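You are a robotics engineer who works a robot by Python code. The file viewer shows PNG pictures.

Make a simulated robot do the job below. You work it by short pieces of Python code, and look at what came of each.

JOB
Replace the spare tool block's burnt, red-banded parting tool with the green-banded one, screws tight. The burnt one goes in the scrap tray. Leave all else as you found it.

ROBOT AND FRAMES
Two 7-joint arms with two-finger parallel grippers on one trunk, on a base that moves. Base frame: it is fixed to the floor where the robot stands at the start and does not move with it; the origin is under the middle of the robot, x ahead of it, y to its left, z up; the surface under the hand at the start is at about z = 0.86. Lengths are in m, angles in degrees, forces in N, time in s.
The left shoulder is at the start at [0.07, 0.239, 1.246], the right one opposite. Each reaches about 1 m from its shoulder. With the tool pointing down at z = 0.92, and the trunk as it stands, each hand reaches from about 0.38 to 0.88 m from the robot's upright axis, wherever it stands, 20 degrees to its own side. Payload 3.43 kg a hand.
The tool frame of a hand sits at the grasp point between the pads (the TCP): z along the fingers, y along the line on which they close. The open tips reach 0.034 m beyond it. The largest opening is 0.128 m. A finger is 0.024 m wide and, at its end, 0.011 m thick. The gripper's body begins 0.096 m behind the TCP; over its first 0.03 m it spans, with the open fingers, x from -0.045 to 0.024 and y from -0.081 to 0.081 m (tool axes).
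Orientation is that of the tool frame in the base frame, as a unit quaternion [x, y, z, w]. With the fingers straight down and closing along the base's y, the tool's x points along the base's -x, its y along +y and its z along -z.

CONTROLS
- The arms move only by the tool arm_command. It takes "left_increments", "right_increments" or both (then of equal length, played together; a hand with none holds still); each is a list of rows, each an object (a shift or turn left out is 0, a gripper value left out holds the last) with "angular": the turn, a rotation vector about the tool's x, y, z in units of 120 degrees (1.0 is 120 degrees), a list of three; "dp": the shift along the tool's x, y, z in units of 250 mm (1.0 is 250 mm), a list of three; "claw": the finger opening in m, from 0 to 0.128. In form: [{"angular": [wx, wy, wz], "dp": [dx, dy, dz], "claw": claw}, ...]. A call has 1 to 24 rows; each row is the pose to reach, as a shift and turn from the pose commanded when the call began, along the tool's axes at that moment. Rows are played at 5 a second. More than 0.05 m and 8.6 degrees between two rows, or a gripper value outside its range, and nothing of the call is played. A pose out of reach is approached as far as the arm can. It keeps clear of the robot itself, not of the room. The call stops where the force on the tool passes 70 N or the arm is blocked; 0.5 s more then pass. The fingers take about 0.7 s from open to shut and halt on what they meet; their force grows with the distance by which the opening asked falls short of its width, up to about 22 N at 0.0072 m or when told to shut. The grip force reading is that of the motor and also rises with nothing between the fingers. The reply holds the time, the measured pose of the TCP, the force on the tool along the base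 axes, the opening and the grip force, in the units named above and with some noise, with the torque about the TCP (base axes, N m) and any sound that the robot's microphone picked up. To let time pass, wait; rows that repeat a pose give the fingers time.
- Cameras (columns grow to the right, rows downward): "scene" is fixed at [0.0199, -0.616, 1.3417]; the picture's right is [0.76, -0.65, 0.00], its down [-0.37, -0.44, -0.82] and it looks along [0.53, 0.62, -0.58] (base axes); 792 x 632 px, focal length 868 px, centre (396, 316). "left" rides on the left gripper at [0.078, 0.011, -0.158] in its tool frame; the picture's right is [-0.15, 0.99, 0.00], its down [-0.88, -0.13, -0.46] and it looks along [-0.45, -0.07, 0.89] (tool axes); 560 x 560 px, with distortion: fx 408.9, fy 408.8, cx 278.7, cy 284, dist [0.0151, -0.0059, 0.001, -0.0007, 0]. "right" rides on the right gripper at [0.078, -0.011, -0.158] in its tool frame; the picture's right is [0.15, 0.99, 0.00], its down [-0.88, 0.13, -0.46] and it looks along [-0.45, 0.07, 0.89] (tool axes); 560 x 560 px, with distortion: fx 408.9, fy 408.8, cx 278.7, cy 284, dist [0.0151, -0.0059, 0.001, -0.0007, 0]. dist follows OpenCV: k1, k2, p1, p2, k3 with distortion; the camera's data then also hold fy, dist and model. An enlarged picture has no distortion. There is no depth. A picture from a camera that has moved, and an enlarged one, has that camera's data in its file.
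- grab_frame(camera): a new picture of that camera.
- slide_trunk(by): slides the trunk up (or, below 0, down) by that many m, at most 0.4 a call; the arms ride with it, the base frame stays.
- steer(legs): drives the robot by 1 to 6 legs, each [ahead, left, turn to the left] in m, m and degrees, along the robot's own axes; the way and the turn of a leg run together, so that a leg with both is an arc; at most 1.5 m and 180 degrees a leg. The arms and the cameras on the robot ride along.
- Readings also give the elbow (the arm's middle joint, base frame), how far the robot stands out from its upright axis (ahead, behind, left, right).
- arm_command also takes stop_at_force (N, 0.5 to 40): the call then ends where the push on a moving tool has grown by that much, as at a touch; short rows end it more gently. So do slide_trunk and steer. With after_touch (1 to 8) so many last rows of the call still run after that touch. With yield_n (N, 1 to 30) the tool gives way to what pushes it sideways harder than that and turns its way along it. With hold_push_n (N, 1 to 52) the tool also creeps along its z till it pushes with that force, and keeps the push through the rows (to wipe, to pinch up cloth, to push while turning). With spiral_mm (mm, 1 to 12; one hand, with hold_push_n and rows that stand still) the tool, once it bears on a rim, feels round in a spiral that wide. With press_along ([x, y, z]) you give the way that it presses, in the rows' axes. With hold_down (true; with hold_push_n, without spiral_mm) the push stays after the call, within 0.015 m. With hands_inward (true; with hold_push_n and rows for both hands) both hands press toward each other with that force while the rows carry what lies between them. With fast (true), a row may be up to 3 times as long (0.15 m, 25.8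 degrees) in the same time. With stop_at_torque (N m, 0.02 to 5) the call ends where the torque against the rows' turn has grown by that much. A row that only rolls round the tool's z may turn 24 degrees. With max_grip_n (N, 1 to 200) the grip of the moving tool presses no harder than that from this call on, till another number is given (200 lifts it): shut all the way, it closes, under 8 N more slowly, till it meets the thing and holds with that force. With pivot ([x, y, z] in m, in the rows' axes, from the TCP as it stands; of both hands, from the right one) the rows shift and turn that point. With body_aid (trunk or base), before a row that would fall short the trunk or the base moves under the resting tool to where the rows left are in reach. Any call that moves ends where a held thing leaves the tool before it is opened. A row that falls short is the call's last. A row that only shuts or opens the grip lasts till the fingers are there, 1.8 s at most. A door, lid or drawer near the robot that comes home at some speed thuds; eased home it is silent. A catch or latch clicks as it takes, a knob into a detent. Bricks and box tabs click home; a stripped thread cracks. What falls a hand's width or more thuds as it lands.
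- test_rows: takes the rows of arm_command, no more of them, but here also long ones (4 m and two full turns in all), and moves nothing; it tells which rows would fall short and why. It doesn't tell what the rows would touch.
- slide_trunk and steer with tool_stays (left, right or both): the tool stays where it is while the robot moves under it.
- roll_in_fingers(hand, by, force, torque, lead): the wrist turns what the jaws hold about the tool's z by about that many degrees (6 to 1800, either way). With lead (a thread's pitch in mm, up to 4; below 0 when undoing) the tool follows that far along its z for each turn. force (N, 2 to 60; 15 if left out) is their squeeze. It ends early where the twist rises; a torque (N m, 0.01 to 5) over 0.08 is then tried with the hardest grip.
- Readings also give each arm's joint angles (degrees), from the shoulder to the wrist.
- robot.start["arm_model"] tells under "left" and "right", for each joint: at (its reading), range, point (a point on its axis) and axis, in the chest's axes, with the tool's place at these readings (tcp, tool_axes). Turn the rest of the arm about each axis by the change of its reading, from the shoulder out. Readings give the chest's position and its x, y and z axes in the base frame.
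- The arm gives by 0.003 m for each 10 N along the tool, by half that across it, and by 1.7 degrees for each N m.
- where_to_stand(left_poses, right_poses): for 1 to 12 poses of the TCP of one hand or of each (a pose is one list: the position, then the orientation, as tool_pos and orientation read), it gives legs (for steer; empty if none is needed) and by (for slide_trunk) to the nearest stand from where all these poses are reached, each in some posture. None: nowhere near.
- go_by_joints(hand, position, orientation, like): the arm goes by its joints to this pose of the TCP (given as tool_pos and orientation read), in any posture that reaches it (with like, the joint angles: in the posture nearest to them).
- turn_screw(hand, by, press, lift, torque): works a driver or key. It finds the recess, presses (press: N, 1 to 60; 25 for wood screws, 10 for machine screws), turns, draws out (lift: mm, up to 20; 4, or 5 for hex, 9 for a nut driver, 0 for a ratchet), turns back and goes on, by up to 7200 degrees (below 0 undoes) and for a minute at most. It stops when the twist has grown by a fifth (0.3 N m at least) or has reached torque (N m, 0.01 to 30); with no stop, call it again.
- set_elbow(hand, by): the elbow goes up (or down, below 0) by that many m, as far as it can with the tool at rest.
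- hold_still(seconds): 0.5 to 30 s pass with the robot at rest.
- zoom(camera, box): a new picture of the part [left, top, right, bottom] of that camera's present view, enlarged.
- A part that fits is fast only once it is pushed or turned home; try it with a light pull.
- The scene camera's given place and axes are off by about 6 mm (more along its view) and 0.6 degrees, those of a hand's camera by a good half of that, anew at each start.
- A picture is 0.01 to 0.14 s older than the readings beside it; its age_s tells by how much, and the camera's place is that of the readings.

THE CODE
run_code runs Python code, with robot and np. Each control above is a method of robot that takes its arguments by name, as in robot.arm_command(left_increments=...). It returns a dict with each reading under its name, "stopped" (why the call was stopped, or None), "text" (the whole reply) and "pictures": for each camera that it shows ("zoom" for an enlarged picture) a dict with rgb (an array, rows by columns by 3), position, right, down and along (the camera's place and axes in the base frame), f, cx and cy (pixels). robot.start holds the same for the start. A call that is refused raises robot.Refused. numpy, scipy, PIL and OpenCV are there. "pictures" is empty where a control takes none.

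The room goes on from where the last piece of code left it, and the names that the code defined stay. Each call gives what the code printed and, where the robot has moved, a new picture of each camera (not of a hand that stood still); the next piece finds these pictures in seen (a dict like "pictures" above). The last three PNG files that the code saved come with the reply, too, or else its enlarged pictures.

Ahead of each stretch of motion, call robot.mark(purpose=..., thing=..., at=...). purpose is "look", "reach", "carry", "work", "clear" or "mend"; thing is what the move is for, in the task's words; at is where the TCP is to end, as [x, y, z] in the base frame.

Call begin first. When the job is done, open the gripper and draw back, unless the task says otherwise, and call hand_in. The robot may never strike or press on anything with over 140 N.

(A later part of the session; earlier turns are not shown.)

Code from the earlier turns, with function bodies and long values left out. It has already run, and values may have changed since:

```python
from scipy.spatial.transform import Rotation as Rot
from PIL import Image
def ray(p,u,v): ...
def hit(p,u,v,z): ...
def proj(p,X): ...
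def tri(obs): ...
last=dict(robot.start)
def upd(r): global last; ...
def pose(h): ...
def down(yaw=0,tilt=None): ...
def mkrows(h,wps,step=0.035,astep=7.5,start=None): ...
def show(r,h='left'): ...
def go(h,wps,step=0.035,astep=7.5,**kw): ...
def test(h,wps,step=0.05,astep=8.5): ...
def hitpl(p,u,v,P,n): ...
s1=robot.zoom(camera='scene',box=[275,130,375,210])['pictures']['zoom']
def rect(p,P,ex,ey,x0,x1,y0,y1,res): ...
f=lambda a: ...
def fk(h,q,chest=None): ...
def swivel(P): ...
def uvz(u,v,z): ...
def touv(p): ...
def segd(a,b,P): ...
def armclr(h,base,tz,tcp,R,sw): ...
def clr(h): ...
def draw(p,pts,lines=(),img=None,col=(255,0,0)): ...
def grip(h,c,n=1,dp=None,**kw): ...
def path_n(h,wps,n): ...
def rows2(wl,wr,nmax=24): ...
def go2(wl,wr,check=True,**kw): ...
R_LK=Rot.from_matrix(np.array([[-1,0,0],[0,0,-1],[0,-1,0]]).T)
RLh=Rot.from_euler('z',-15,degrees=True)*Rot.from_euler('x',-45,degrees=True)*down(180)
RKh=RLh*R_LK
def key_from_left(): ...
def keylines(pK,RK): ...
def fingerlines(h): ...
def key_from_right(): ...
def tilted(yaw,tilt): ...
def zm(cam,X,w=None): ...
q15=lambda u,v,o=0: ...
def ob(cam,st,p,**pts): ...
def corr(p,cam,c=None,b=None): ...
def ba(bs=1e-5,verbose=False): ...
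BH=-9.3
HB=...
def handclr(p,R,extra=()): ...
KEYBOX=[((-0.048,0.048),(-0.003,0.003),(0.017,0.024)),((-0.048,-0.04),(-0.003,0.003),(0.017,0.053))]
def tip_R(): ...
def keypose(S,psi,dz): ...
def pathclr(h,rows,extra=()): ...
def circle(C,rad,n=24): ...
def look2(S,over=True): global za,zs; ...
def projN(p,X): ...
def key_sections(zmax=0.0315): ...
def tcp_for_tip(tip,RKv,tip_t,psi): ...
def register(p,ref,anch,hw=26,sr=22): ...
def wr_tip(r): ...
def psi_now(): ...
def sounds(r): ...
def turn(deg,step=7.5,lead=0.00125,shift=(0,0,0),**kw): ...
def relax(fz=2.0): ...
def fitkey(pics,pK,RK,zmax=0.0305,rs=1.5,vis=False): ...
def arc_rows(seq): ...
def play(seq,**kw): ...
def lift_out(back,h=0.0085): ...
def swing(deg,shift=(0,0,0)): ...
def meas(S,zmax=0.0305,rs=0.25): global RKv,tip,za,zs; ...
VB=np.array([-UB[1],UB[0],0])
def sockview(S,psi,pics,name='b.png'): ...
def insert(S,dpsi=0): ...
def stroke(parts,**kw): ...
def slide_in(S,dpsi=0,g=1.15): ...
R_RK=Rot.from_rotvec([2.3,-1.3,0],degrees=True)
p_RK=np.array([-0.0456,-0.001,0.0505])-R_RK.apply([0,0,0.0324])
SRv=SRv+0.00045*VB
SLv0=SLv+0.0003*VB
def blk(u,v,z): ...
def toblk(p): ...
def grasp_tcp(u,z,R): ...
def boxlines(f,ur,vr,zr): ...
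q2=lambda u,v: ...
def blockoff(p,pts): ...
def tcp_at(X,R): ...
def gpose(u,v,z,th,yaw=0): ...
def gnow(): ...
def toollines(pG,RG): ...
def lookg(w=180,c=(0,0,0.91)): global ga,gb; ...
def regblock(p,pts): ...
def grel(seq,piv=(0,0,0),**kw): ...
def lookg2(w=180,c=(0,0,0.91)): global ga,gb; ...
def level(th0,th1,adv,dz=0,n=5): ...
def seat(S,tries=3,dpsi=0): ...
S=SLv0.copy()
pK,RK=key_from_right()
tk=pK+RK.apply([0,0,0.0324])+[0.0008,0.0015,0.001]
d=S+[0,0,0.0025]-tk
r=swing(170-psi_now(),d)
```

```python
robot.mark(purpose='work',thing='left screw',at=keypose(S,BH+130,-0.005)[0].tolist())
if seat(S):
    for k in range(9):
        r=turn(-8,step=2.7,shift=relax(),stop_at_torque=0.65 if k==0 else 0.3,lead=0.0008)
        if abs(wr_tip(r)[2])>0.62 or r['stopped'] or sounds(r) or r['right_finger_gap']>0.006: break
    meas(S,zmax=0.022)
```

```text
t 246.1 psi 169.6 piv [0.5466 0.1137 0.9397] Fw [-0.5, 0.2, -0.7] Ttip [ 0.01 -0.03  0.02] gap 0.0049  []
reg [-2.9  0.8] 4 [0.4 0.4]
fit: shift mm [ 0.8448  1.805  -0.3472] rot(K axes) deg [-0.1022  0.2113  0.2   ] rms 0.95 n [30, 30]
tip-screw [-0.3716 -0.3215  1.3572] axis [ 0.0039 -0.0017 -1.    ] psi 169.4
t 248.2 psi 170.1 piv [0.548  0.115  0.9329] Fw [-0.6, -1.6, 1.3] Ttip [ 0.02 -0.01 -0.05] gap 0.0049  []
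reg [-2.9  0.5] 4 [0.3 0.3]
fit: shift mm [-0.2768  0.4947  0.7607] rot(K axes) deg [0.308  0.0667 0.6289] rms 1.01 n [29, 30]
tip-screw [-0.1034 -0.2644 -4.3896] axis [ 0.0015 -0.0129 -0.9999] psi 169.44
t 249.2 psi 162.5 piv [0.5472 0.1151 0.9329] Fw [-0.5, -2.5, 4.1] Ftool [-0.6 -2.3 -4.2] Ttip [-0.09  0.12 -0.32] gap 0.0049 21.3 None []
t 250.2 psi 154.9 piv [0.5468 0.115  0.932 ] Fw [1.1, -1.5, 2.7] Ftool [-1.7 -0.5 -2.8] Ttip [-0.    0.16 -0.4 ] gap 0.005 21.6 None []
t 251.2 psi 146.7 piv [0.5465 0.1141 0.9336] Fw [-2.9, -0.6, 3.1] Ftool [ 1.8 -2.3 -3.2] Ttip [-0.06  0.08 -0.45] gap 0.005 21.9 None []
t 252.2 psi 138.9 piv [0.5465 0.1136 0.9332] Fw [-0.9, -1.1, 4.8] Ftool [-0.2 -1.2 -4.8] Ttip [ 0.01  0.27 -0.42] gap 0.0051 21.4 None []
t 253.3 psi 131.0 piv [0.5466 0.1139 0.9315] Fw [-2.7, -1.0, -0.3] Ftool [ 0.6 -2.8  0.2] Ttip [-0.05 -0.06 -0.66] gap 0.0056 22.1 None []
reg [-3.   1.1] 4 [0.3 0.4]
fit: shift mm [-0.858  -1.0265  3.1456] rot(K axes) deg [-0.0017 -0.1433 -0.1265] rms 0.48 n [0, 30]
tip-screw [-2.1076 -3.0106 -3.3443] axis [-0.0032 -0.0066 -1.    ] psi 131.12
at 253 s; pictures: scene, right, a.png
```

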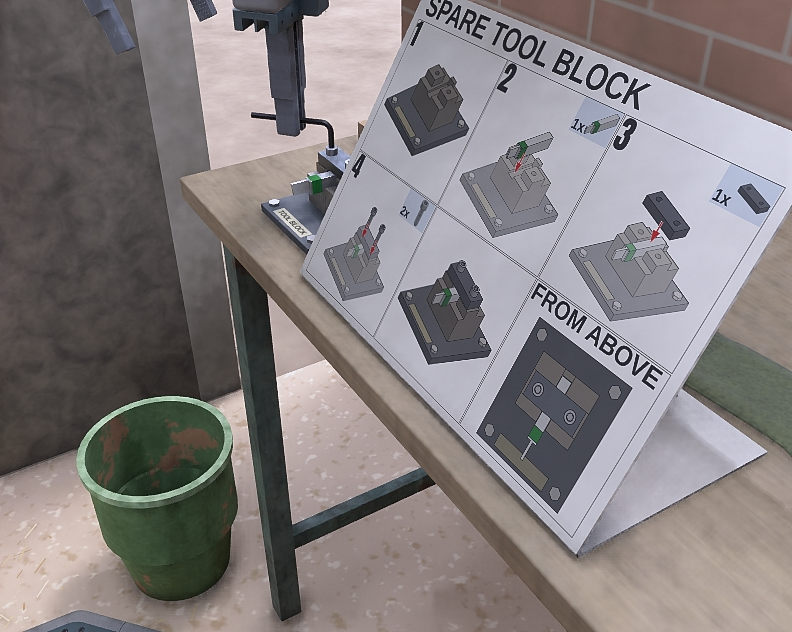

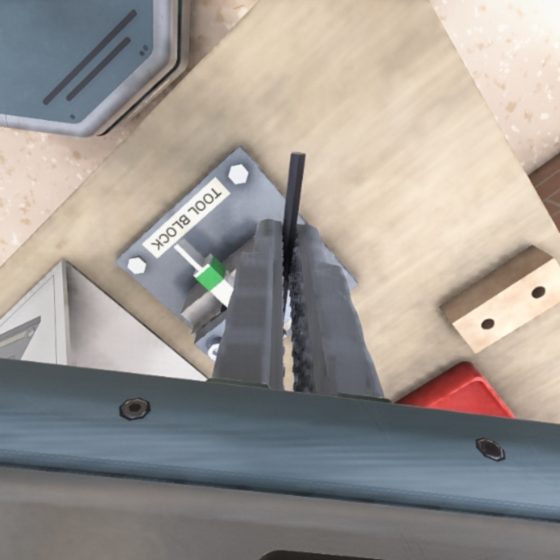

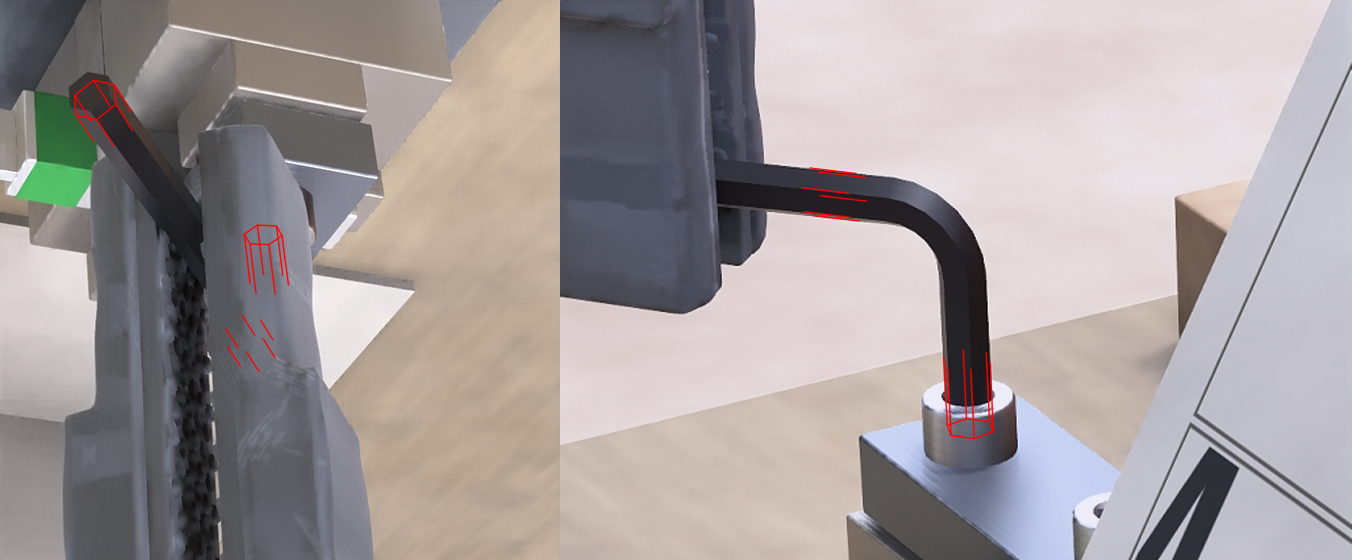

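```python
def lever_step(deg=-5,push=0.0006):
    p,R=pose('right');y=R.apply([0,1,0]);y[2]=0;s=relax(3.0);s=s-y*(s@y)+y*push
    return turn(deg,step=2.0,shift=s,stop_at_torque=0.5,lead=0.00125)
robot.mark(purpose='work',thing='left screw',at=keypose(S,BH+105,-0.005)[0].tolist())
tprev=0.66
for k in range(5):
    r=lever_step();tz=abs(wr_tip(r)[2])
    if tz>1.1 or tz<tprev-0.15 or r['stopped'] or sounds(r) or r['right_finger_gap']>0.0075: break
    tprev=tz
meas(S,zmax=0.022,rs=2)
```

```text
t 254.3 psi 125.8 piv [0.5464 0.1131 0.933 ] Fw [-3.6, -0.9, 2.1] Ftool [ 0.9 -3.5 -2.2] Ttip [-0.05  0.01 -0.64] gap 0.0055 21.9 None []
t 255.3 psi 120.9 piv [0.5456 0.1137 0.934 ] Fw [-5.6, -2.4, 5.0] Ftool [-0.1 -5.9 -5.2] Ttip [-0.17  0.17 -0.76] gap 0.0055 22.2 None []
t 256.6 psi 115.8 piv [0.548  0.1152 0.9319] Fw [-5.0, -0.9, 1.0] Ftool [ 0.6 -5.  -1.2] Ttip [-0.14  0.   -0.73] gap 0.0052 21.5 None []
t 257.5 psi 111.1 piv [0.5465 0.1138 0.9329] Fw [-6.5, -1.4, 3.0] Ftool [ 0.  -6.5 -3.2] Ttip [-0.14  0.09 -0.81] gap 0.0053 21.5 None []
t 258.8 psi 105.8 piv [0.5465 0.1146 0.933 ] Fw [-8.4, -2.7, 2.9] Ftool [-1.7 -8.6 -3.2] Ttip [-0.27  0.17 -0.84] gap 0.0052 22.3 None []
reg [ 1.6 -2.2] 3 [0.5 0.4]
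fit: shift mm [ 0.4061 -0.1628  0.8471] rot(K axes) deg [ 0.3817 -0.6011 -0.2702] rms 0.24 n [0, 30]
tip-screw [-1.0269 -1.4428 -4.188 ] axis [-0.0138 -0.0239 -0.9996] psi 106.06
at 259 s; pictures: scene, right, a.png
```

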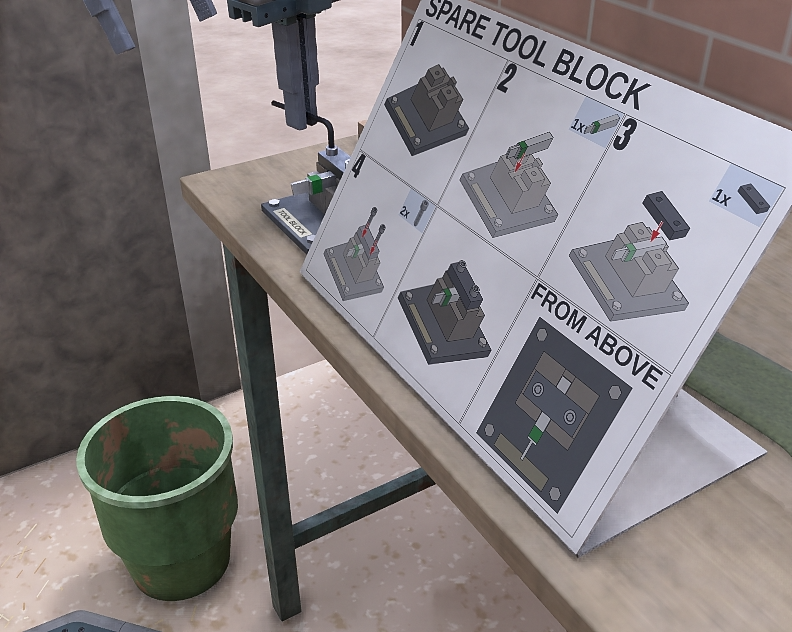

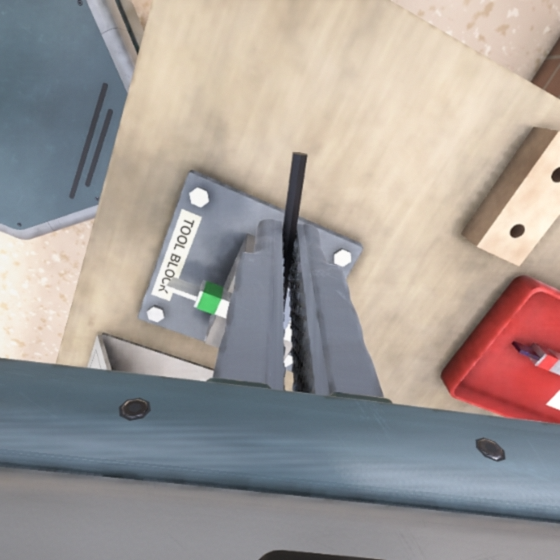

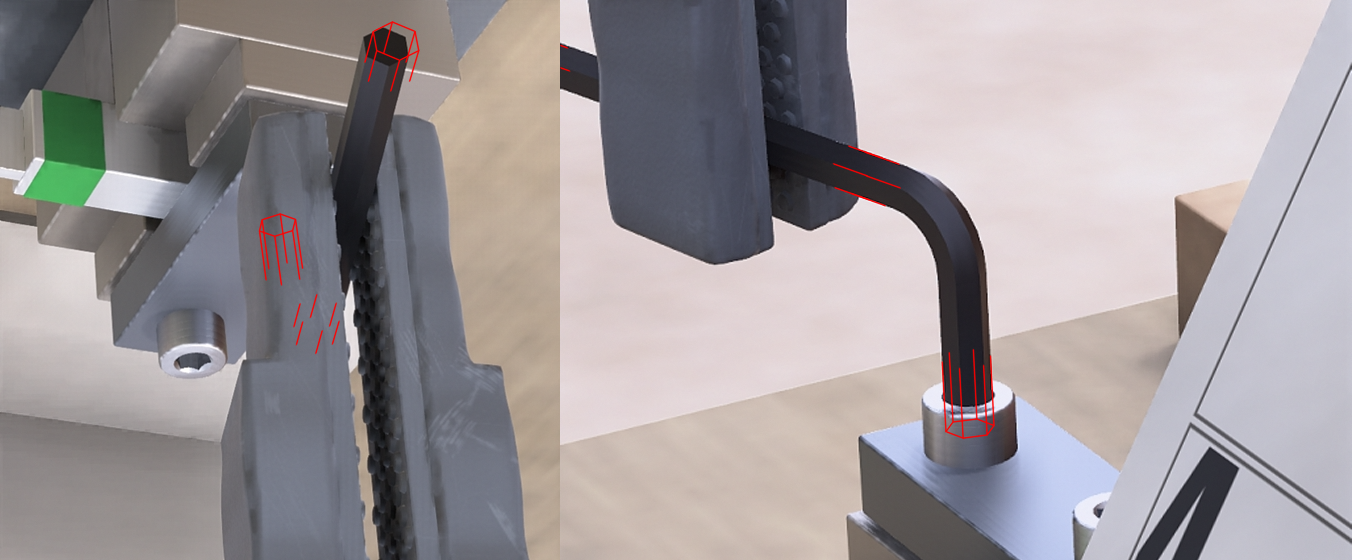

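```python
S=SRv-0.0002*VB-[0,0,0.0002]
robot.mark(purpose='carry',thing='hex key to the right screw',at=keypose(S,BH+185,0.003)[0].tolist())
def unload_lift(back,ylat):
    p,R=pose('right');y=R.apply([0,1,0]);y[2]=0;s=-y*ylat
    return play([(back*0.5,s*0.5),(back,s+[0,0,0.0005]),(back,s+[0,0,0.002]),(back,s+[0,0,0.004]),(back,s+[0,0,0.007]),(back,s+[0,0,0.0095])])
r=unload_lift(4.0,0.0026)
pK,RK=key_from_right();tk=pK+RK.apply([0,0,0.0324])+[0.0006,0.0015,0.001]
d=S+[0,0,0.003]-tk;A=185.3-psi_now();n=10
seq=[(A*i/n,d*i/n) for i in range(1,n+1)];print(d,pathclr('right',arc_rows(seq),KEYBOX))
assert np.linalg.norm(r['right_wrist_force'])<3
r=play(seq);meas(S,rs=0.6);sockview(S,5,[za,zs])
```

```text
t 260.4 psi 109.0 piv [0.5466 0.1144 0.9412] Fw [0.2, -0.8, -0.3] Ttip [ 0.03 -0.04  0.  ] gap 0.005  []
[-0.0064 -0.0435 -0.0013] [0.0874 0.0801 0.0717 0.0627 0.0536 0.0443 0.0354 0.0268 0.0187 0.0094]
t 263.1 psi 185.3 piv [0.54   0.0712 0.939 ] Fw [0.3, 0.6, -0.2] Ttip [ 0.02  0.   -0.  ] gap 0.005  []
reg [ 0.8 -2.7] 4 [0.4 0.2]
fit: shift mm [0.6951 1.817  1.5434] rot(K axes) deg [-0.4048  0.5777  0.7885] rms 1.08 n [30, 27]
tip-screw [-0.074   0.6651  2.7218] axis [-0.0024  0.0027 -1.    ] psi 184.49
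at 263 s; pictures: scene, right, a.png, b.png
```

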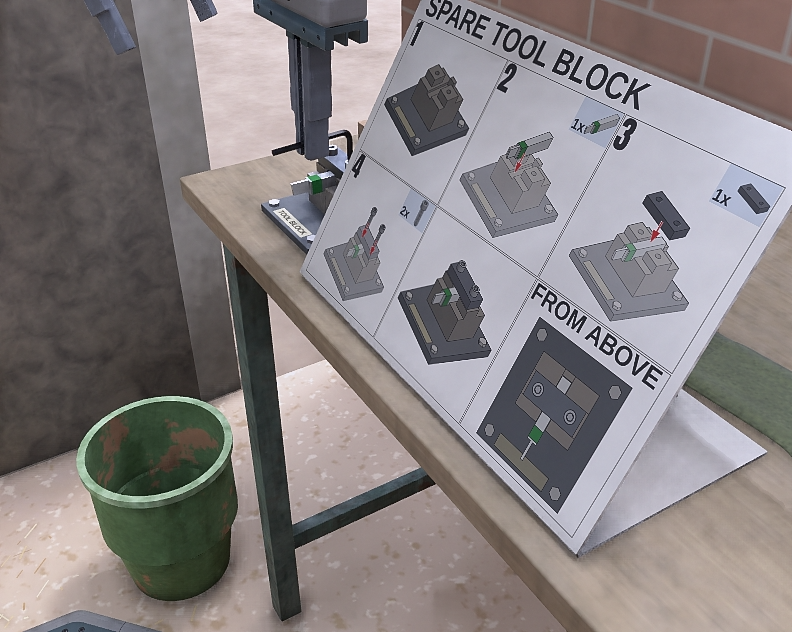

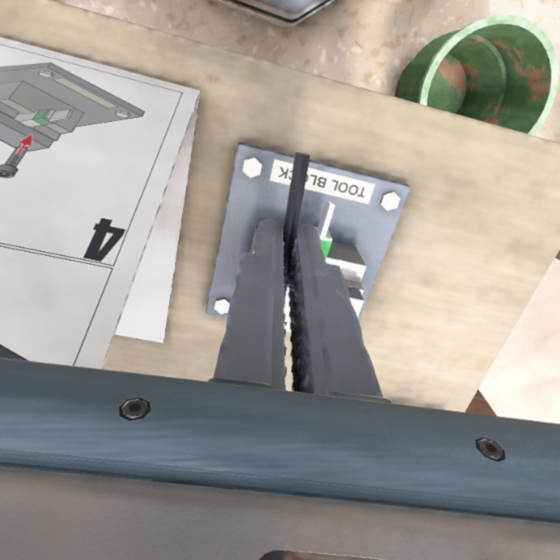

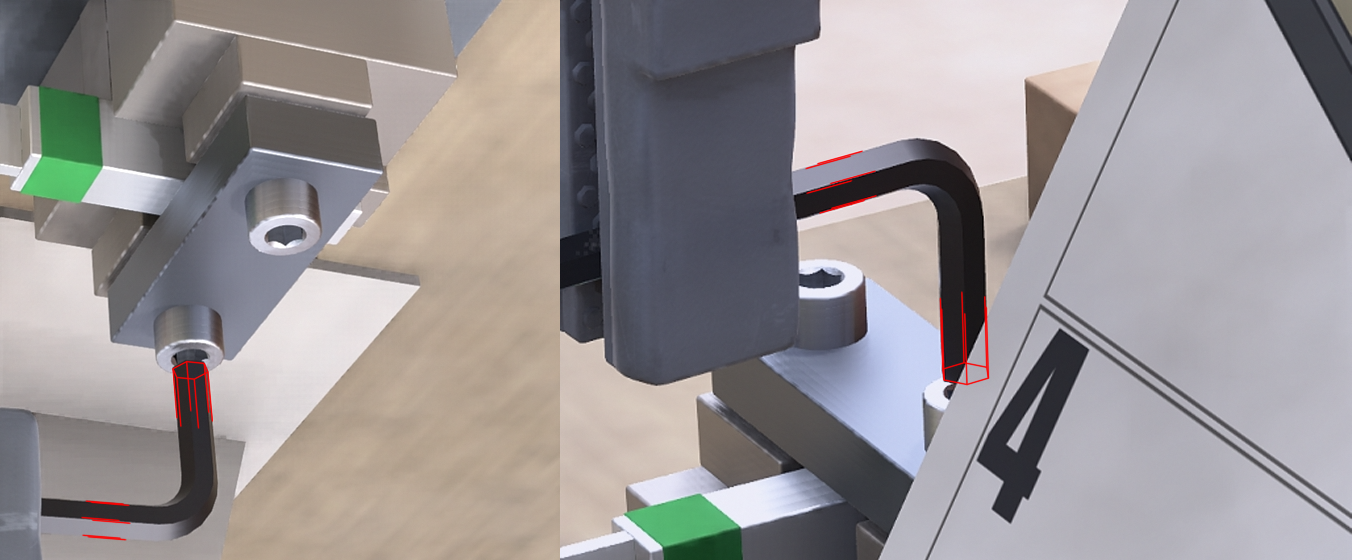

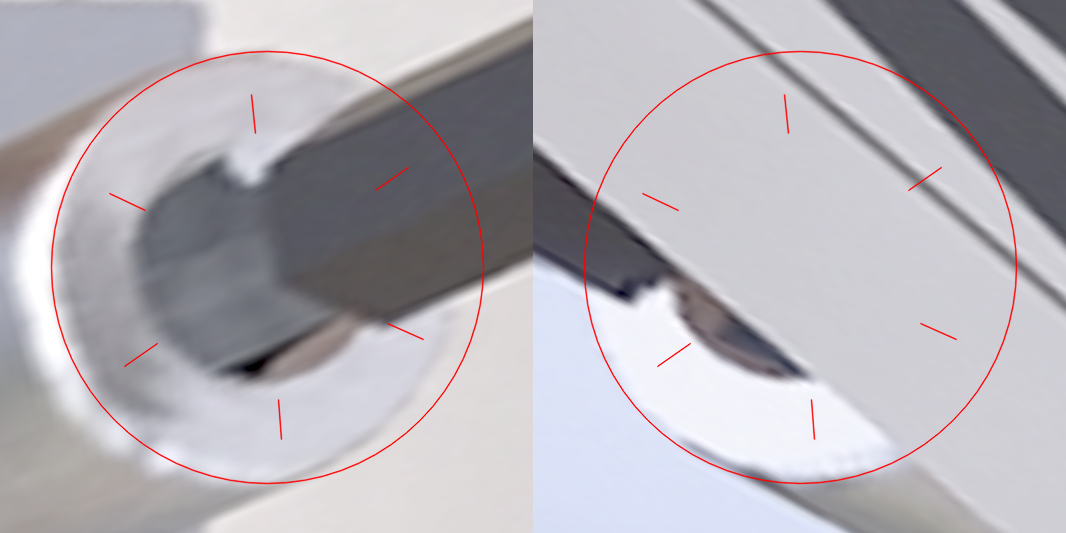

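```python
S=SRv-[0,0,0.0002]
robot.mark(purpose='work',thing='right screw',at=keypose(S,BH+165,-0.005)[0].tolist())
if seat(S,dpsi=0.5):
    p,R=pose('right');y=R.apply([0,1,0]);y[2]=0
    r=turn(-8,step=2.0,shift=relax(3.0)+y*0.0018,stop_at_torque=0.95)
    for k in range(6):
        tz=abs(wr_tip(r)[2])
        if tz>0.83 or r['stopped'] or sounds(r) or r['right_finger_gap']>0.0075: break
        r=lever_step(push=0.0005)
    meas(S,zmax=0.022,rs=1)
```

```text
t 265.1 psi 185.8 piv [0.5406 0.0703 0.9327] Fw [-1.8, -0.6, 0.9] Ttip [-0.03 -0.03 -0.04] gap 0.005  []
reg [ 0.6 -2.2] 4 [1.  0.4]
fit: shift mm [0.5398 1.8809 0.6021] rot(K axes) deg [0.0016 0.3156 0.418 ] rms 1.12 n [30, 24]
tip-screw [ 0.3575 -0.3044 -4.5015] axis [-0.0003 -0.0066 -1.    ] psi 185.32
t 266.3 psi 178.6 piv [0.5401 0.0713 0.9338] Fw [-2.5, -8.9, 6.0] Ftool [ 0.9 -9.  -6.3] Ttip [-0.28  0.41 -0.79] gap 0.0052 21.6 None []
t 267.3 psi 173.7 piv [0.5402 0.0697 0.932 ] Fw [-3.5, -8.9, 3.1] Ftool [ 1.  -9.4 -3.4] Ttip [-0.3   0.03 -0.86] gap 0.0054 22.1 None []
reg [ 4.6 11.4] 4 [0.1 0.1]
fit: shift mm [0.7053 2.3045 1.3192] rot(K axes) deg [ 0.4439  0.3423 -1.0386] rms 1.39 n [30, 26]
tip-screw [ 0.0958 -0.4785 -4.4609] axis [-0.0023 -0.0176 -0.9998] psi 174.7
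at 267 s; pictures: scene, right, a.png
```

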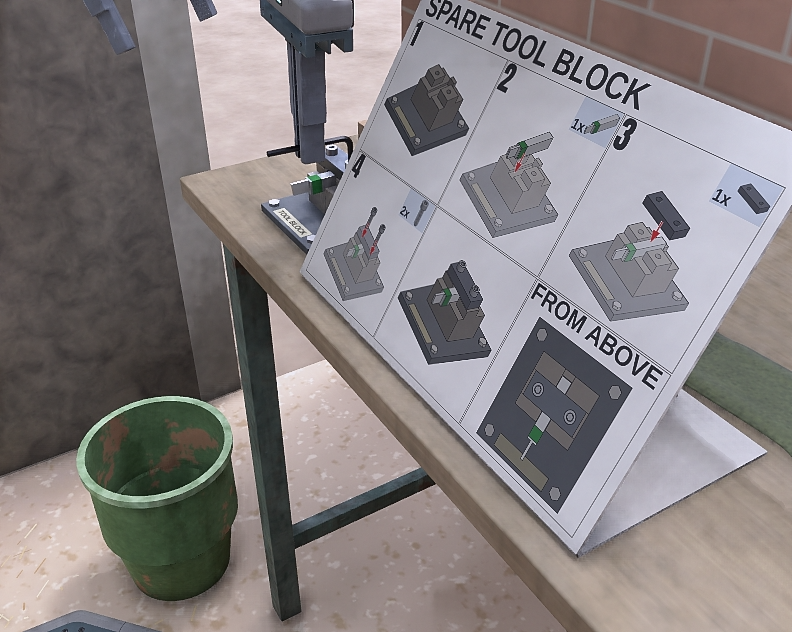

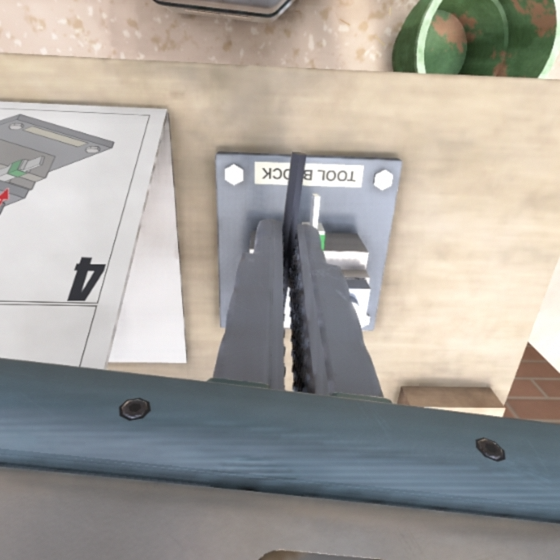

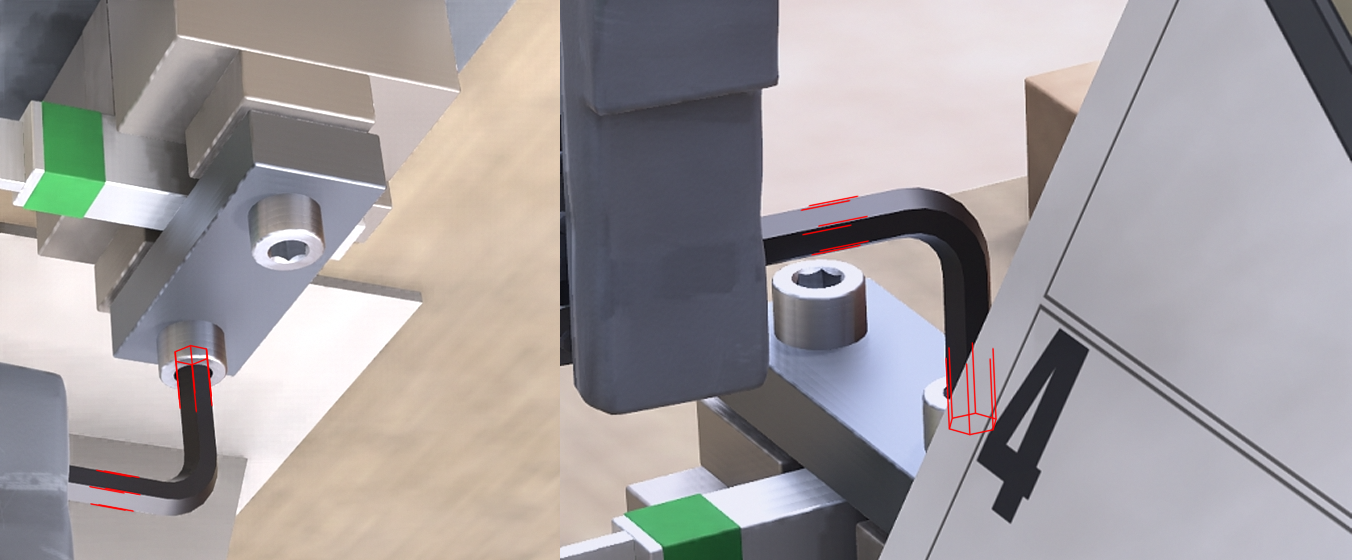

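```python
robot.mark(purpose='clear',thing='right screw',at=(pose('right')[0]+[0,0,0.01]).tolist())
r=unload_lift(4.0,0.0028);assert np.linalg.norm(r['right_wrist_force'])<3
meas(S,rs=1)
# handover poses at the key's stand, mapped to the present stand
bx,by,bh=last['robot x, y, heading'];B1=np.array([0.1654,-0.0406,0]);Dm=Rot.from_euler('z',bh+27.8,degrees=True)
here=lambda p,R:(np.array([bx,by,0])+Dm.apply(p-B1),Dm*R)
Kh2=np.array([0.735,-0.12,1.215]);p_LK2=np.array([0.0795,0,0.029])
RR=RKh*R_RK.inv();pRh,RRh=here(Kh2-RR.apply(p_RK),RR)
pLp,RLp=here(Kh2-RLh.apply(p_LK2+[0,0,0.05]),RLh);print(pRh,pLp)
p,R=pose('right')
wr=[(p+[-0.012,0.025,0.10],R,None),(pRh,RRh,None)]
wl=[([0.52,0.34,1.20],tilted(-125,10),0.06),(pLp+[0,0.04,0],RLp,0.03),(pLp,RLp,0.03)]
a=rows2(wl,wr);print(len(a['left_increments']),pathclr('right',a['right_increments'],KEYBOX),robot.test_rows(**a)['text'])
def traj(h,rows):
    p0,R0=pose(h);return [(p0+R0.apply(np.array(r['dp'])*0.25),R0*Rot.from_rotvec(np.array(r['angular'])*120,degrees=True)) for r in rows]
def handpts(p,R,extra=()):
    return p+R.apply(np.vstack([np.array(np.meshgrid(*[np.linspace(*b,5) for b in bx_])).reshape(3,-1).T for bx_ in list(HB)+list(extra)]))
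from scipy.spatial.distance import cdist
print(np.array([cdist(handpts(*l),handpts(*r_,KEYBOX)).min() for l,r_ in zip(traj('left',a['left_increments']),traj('right',a['right_increments']))]))
```

```text
t 269.0 psi 176.8 piv [0.5388 0.0692 0.9413] Fw [0.0, -0.9, 0.1] Ttip [-0.05  0.01 -0.05] gap 0.0051  []
reg [-4.4  2.6] 4 [0.7 0.2]
fit: shift mm [1.1889 2.3861 0.4811] rot(K axes) deg [-0.1223  0.304   0.3896] rms 1.21 n [30, 28]
tip-screw [-0.8223 -0.917   3.947 ] axis [ 0.0021 -0.0099 -0.9999] psi 176.39
[0.5438 0.1219 1.2278] [0.5081 0.1917 1.2709]
19 [0.0326 0.0434 0.0541 0.0627 0.0721 0.0805 0.084  0.0855 0.0844 0.0839 0.0837 0.084  0.0848 0.0861 0.0878 0.09   0.0926 0.0956 0.0988] every row is in reach
[0.1481 0.1446 0.1381 0.1323 0.1254 0.114  0.1124 0.1116 0.1116 0.1129 0.1159 0.1167 0.1142 0.1012 0.0895 0.0791 0.0683 0.0534 0.0197]
at 269 s; pictures: scene, right, a.png
```

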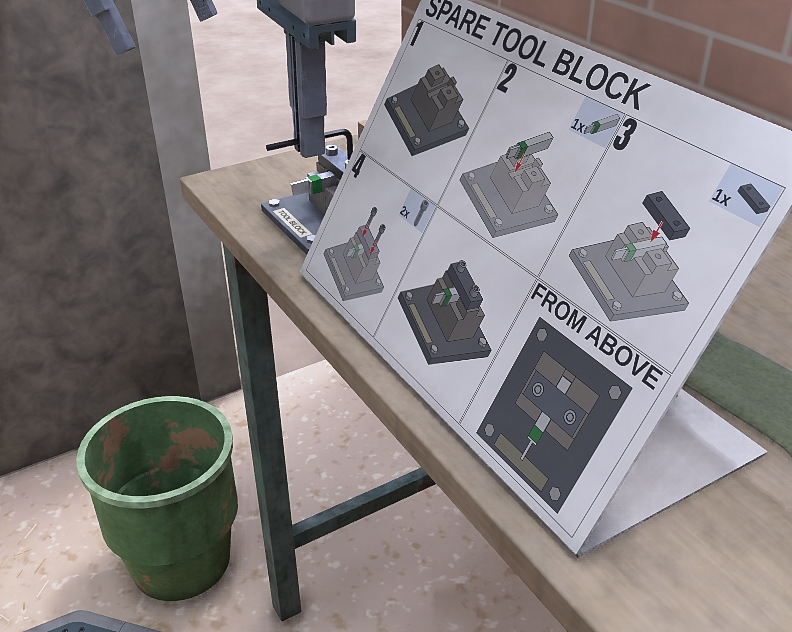

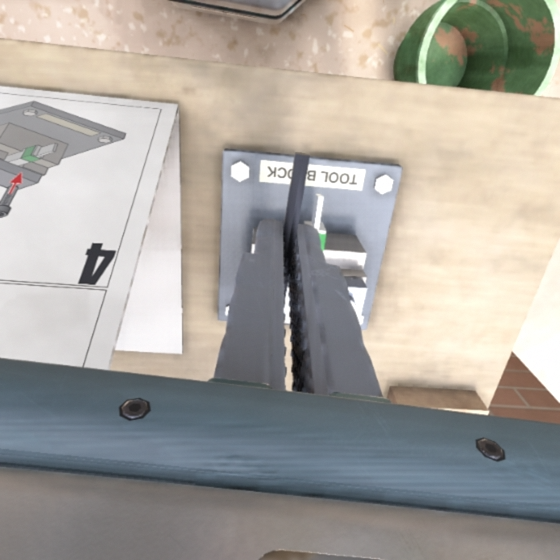

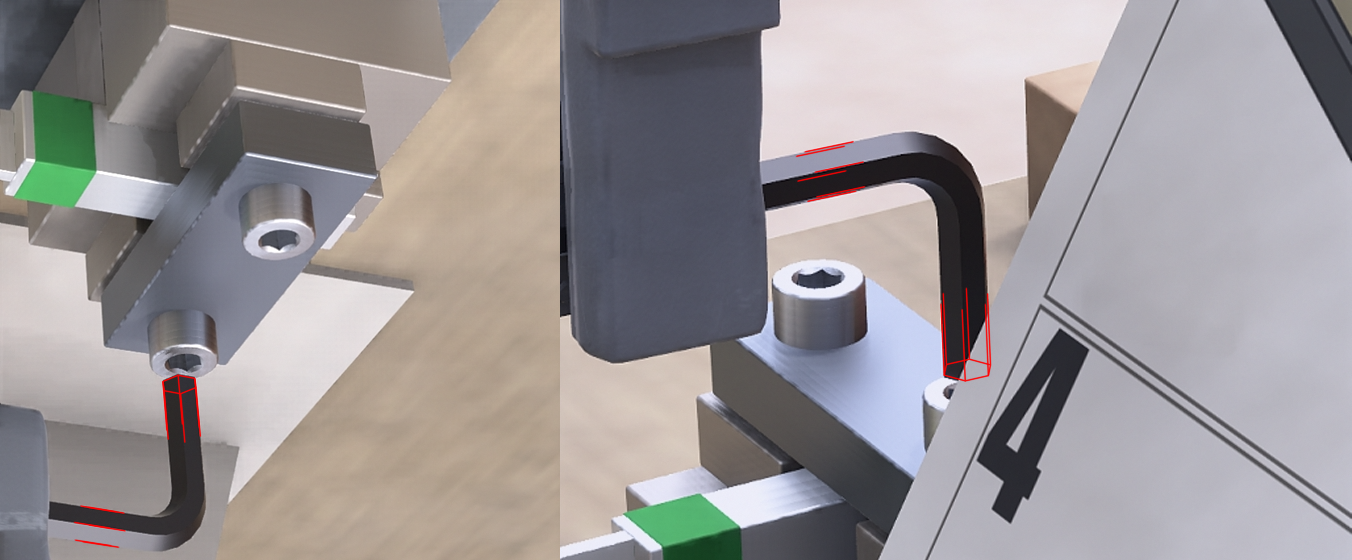

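```python
robot.mark(purpose='carry',thing='hex key back to its place',at=(Kh2-RR.apply(p_RK)).tolist())
r=upd(robot.arm_command(**a));show(r,'left');show(r,'right');clr('left');clr('right');print(r['right_elbow'],r['left_elbow'])
gb=corr(robot.zoom(camera='scene',box=[275,130,375,210])['pictures']['zoom'],'scene')
Image.fromarray(np.hstack([s1['rgb'],gb['rgb']])).save('a.png')
```

```text
t 273.4 stop None | left [0.5077 0.1922 1.2713] rpy [  45.03    0.08 -179.59] F [-0.1, -0.5, 0.5] T [0.01, -0.02, 0.01] gap 0.0293 gf 0.0 J [79.3, 76.7, -66.4, 132.8, 114.0, -59.3, -113.9]
t 273.4 stop None | right [0.5457 0.1209 1.227 ] rpy [47.81  0.83  1.24] F [-0.6, -0.1, -0.1] T [0.01, -0.01, 0.02] gap 0.0051 gf 21.4 J [80.5, 15.8, -76.9, 103.9, -80.8, 56.9, -110.1]
left arm axis to board: upper 0.578 fore 0.475 wrist 0.247 swivel -10
right arm axis to board: upper 0.212 fore 0.212 wrist 0.155 swivel -14
[0.4207, -0.3623, 1.3203] [0.3528, 0.6507, 1.3695]
at 273 s; pictures: scene, right, left, a.png
```

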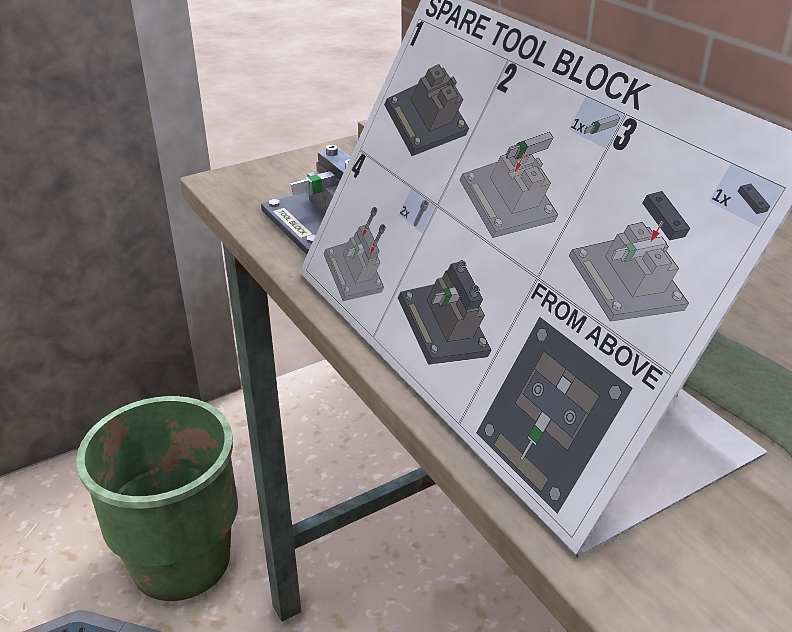

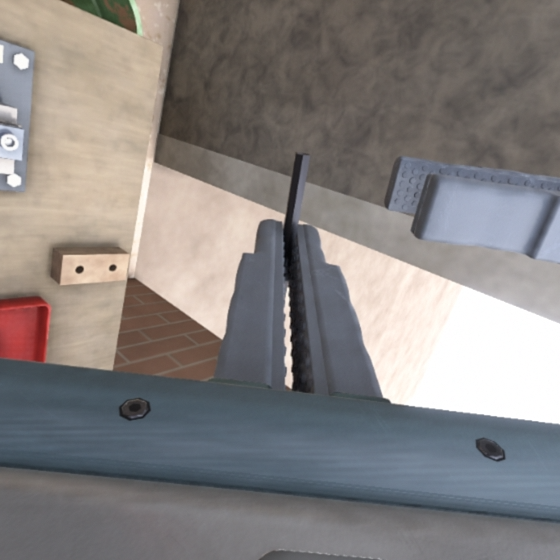

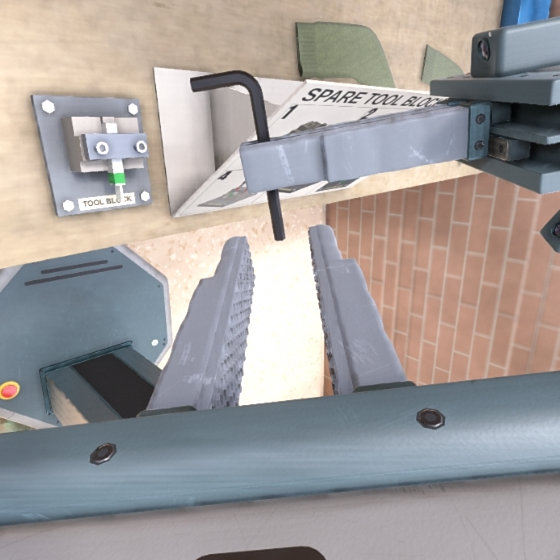

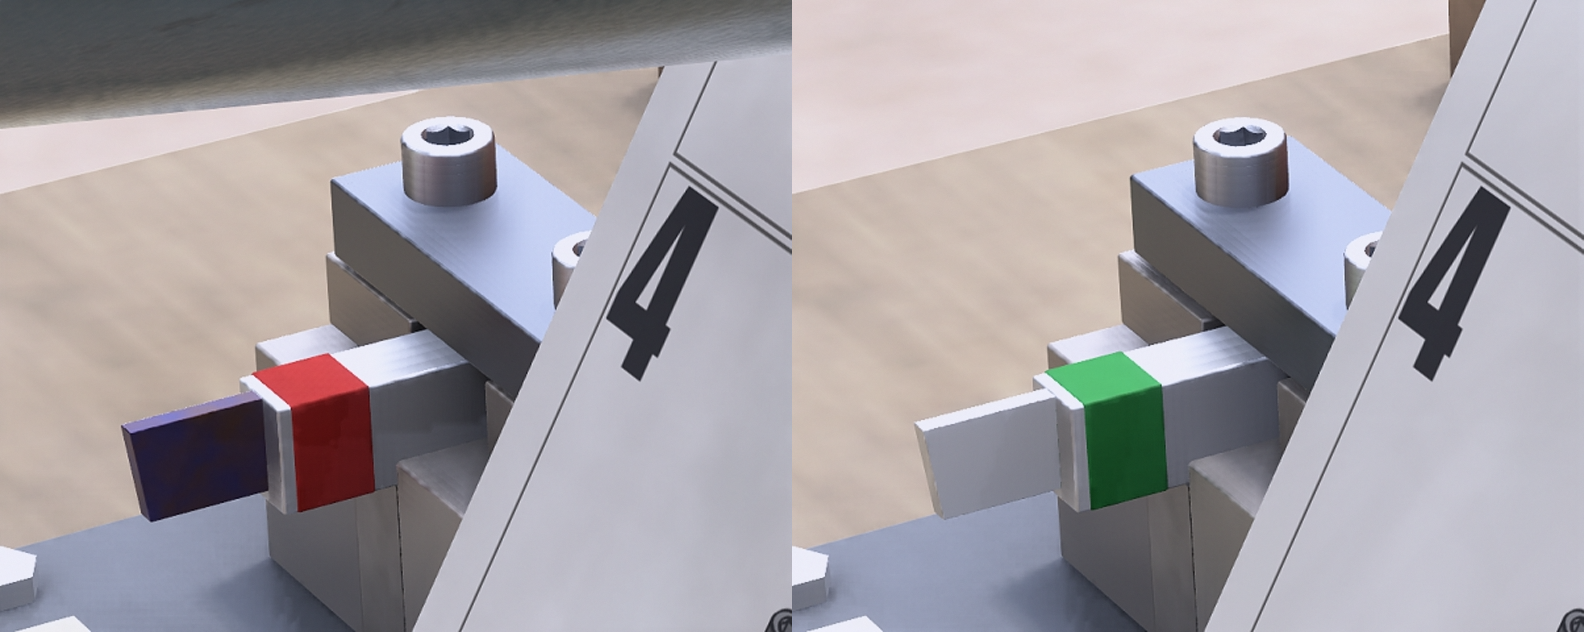

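```python
fin=corr(zm('left',blk(-0.012,0,0.915),w=110),'left');Image.fromarray(fin['rgb']).save('b.png')
r=upd(robot.steer(legs=[[0.173,-0.044,-15.5]]));show(r,'left');show(r,'right');clr('left');clr('right');print(r['robot x, y, heading'])
pK,RK=key_from_right();p,R=pose('left');print('key in left',R.inv().apply(pK-p),(R_LK.inv()*R.inv()*RK).as_rotvec(degrees=True))
a_=corr(robot.zoom(camera='left',box=[160,50,400,290])['pictures']['zoom'],'left')
b_=corr(robot.zoom(camera='right',box=[250,90,470,310])['pictures']['zoom'],'right')
Image.fromarray(np.hstack([draw(a_,[],keylines(pK,RK)+fingerlines('right')+fingerlines('left')),draw(b_,[],keylines(pK,RK)+fingerlines('right')+fingerlines('left'))])).save('a.png')
```

```text
t 275.9 stop None | left [ 0.6704 -0.0447  1.2714] rpy [ 44.97  -0.14 165.01] F [0.2, 0.0, -0.4] T [-0.01, -0.01, 0.0] gap 0.0293 gf 0.2 J [79.2, 76.6, -66.4, 132.8, 113.9, -59.2, -113.8]
t 275.9 stop None | right [ 0.6878 -0.1226  1.2278] rpy [ 47.72   0.71 -14.39] F [-0.4, 0.3, -0.6] T [-0.02, 0.03, -0.02] gap 0.0051 gf 22.3 J [80.5, 15.8, -76.8, 103.9, -80.8, 56.9, -110.1]
left arm axis to board: upper 0.365 fore 0.352 wrist 0.167 swivel -10
right arm axis to board: upper 0.244 fore 0.216 wrist 0.153 swivel -14
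[0.1626, -0.0413, -28.4]
key in left [0.0817 0.0006 0.0796] [-0.387  -0.4714  0.0131]
at 276 s; pictures: scene, right, left, b.png, a.png
```

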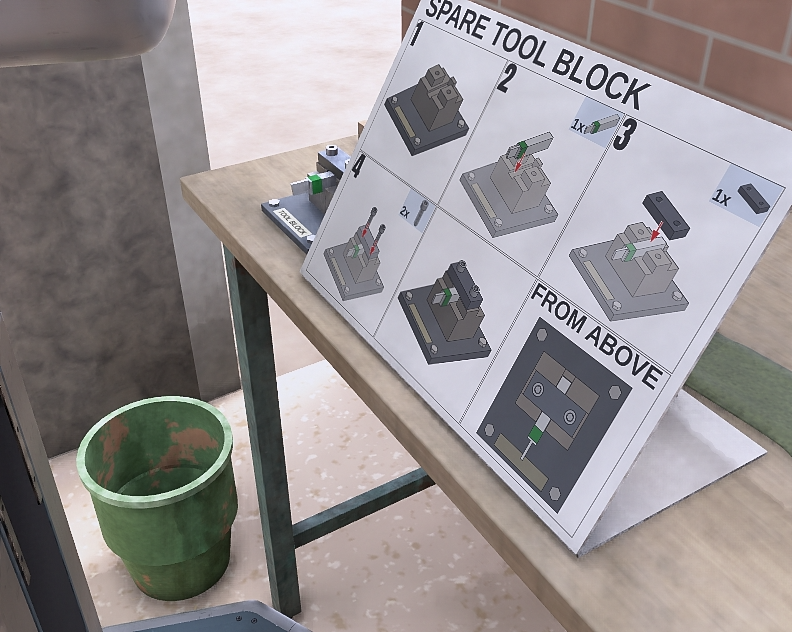

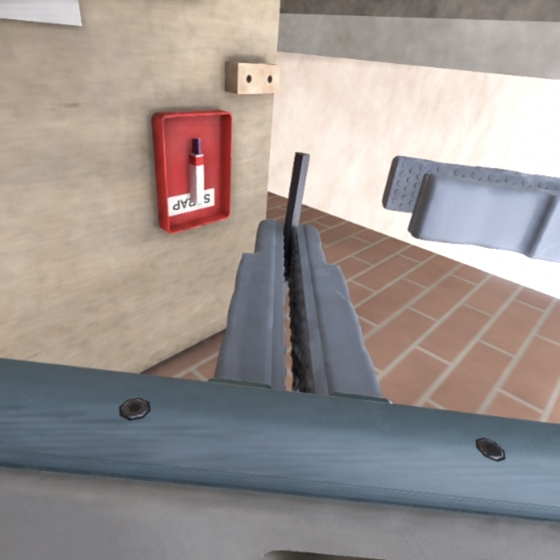

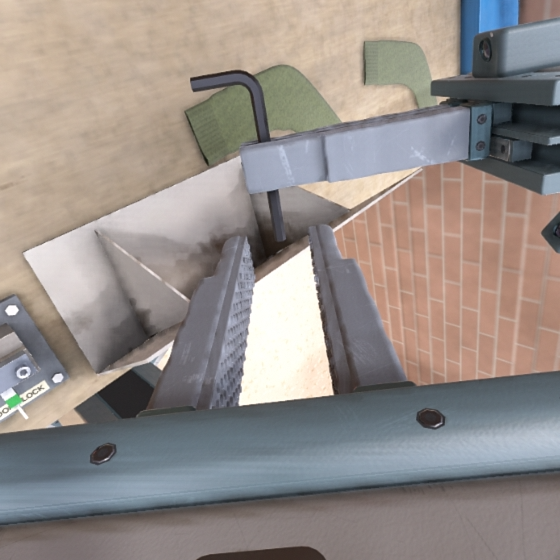

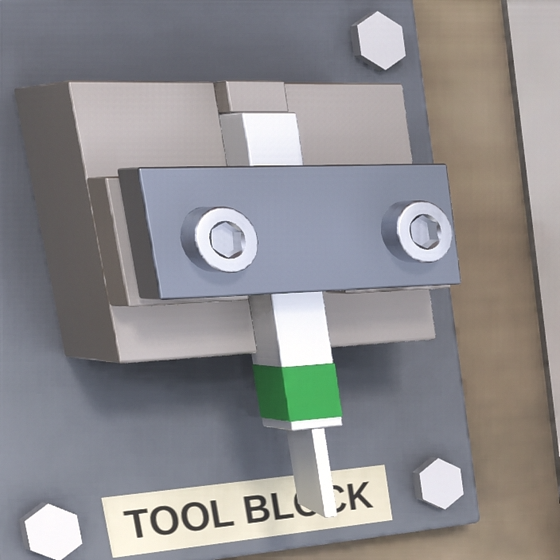

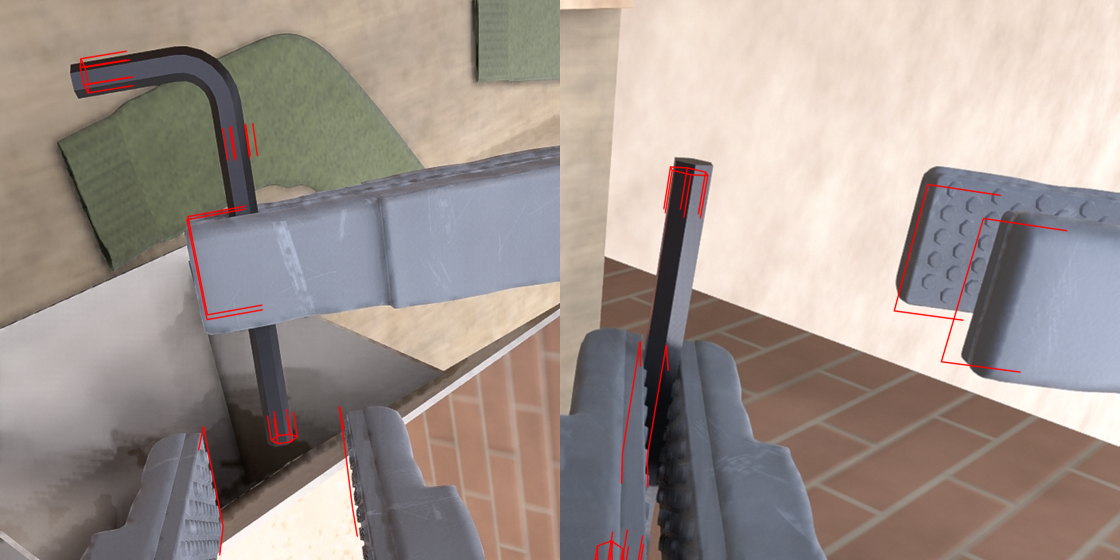

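```python
p,R=pose('left');rel=R.inv().apply(pK-p);q=p+R.apply(rel-[0.0805,0.0005,0.0282])
robot.mark(purpose='reach',thing='hex key',at=q.tolist())
r=go('left',[(q,None,0.022)],step=0.015)
b_=corr(robot.zoom(camera='right',box=[240,120,380,260])['pictures']['zoom'],'right')
a_=corr(robot.zoom(camera='left',box=[210,170,350,310])['pictures']['zoom'],'left')
Image.fromarray(np.hstack([a_['rgb'],b_['rgb']])).save('a.png')
pK,RK=key_from_right();p,R=pose('left');print('key in left',R.inv().apply(pK-p))
```

```text
t 277.1 stop None | left [ 0.6631 -0.0809  1.2354] rpy [ 44.98  -0.2  164.87] F [0.0, 0.4, -0.6] T [-0.01, -0.03, 0.02] gap 0.0228 gf 0.0 J [76.0, 71.7, -69.0, 134.3, 105.1, -55.1, -108.4]
key in left [ 0.0789 -0.0007  0.028 ]
at 277 s; pictures: scene, left, a.png
```

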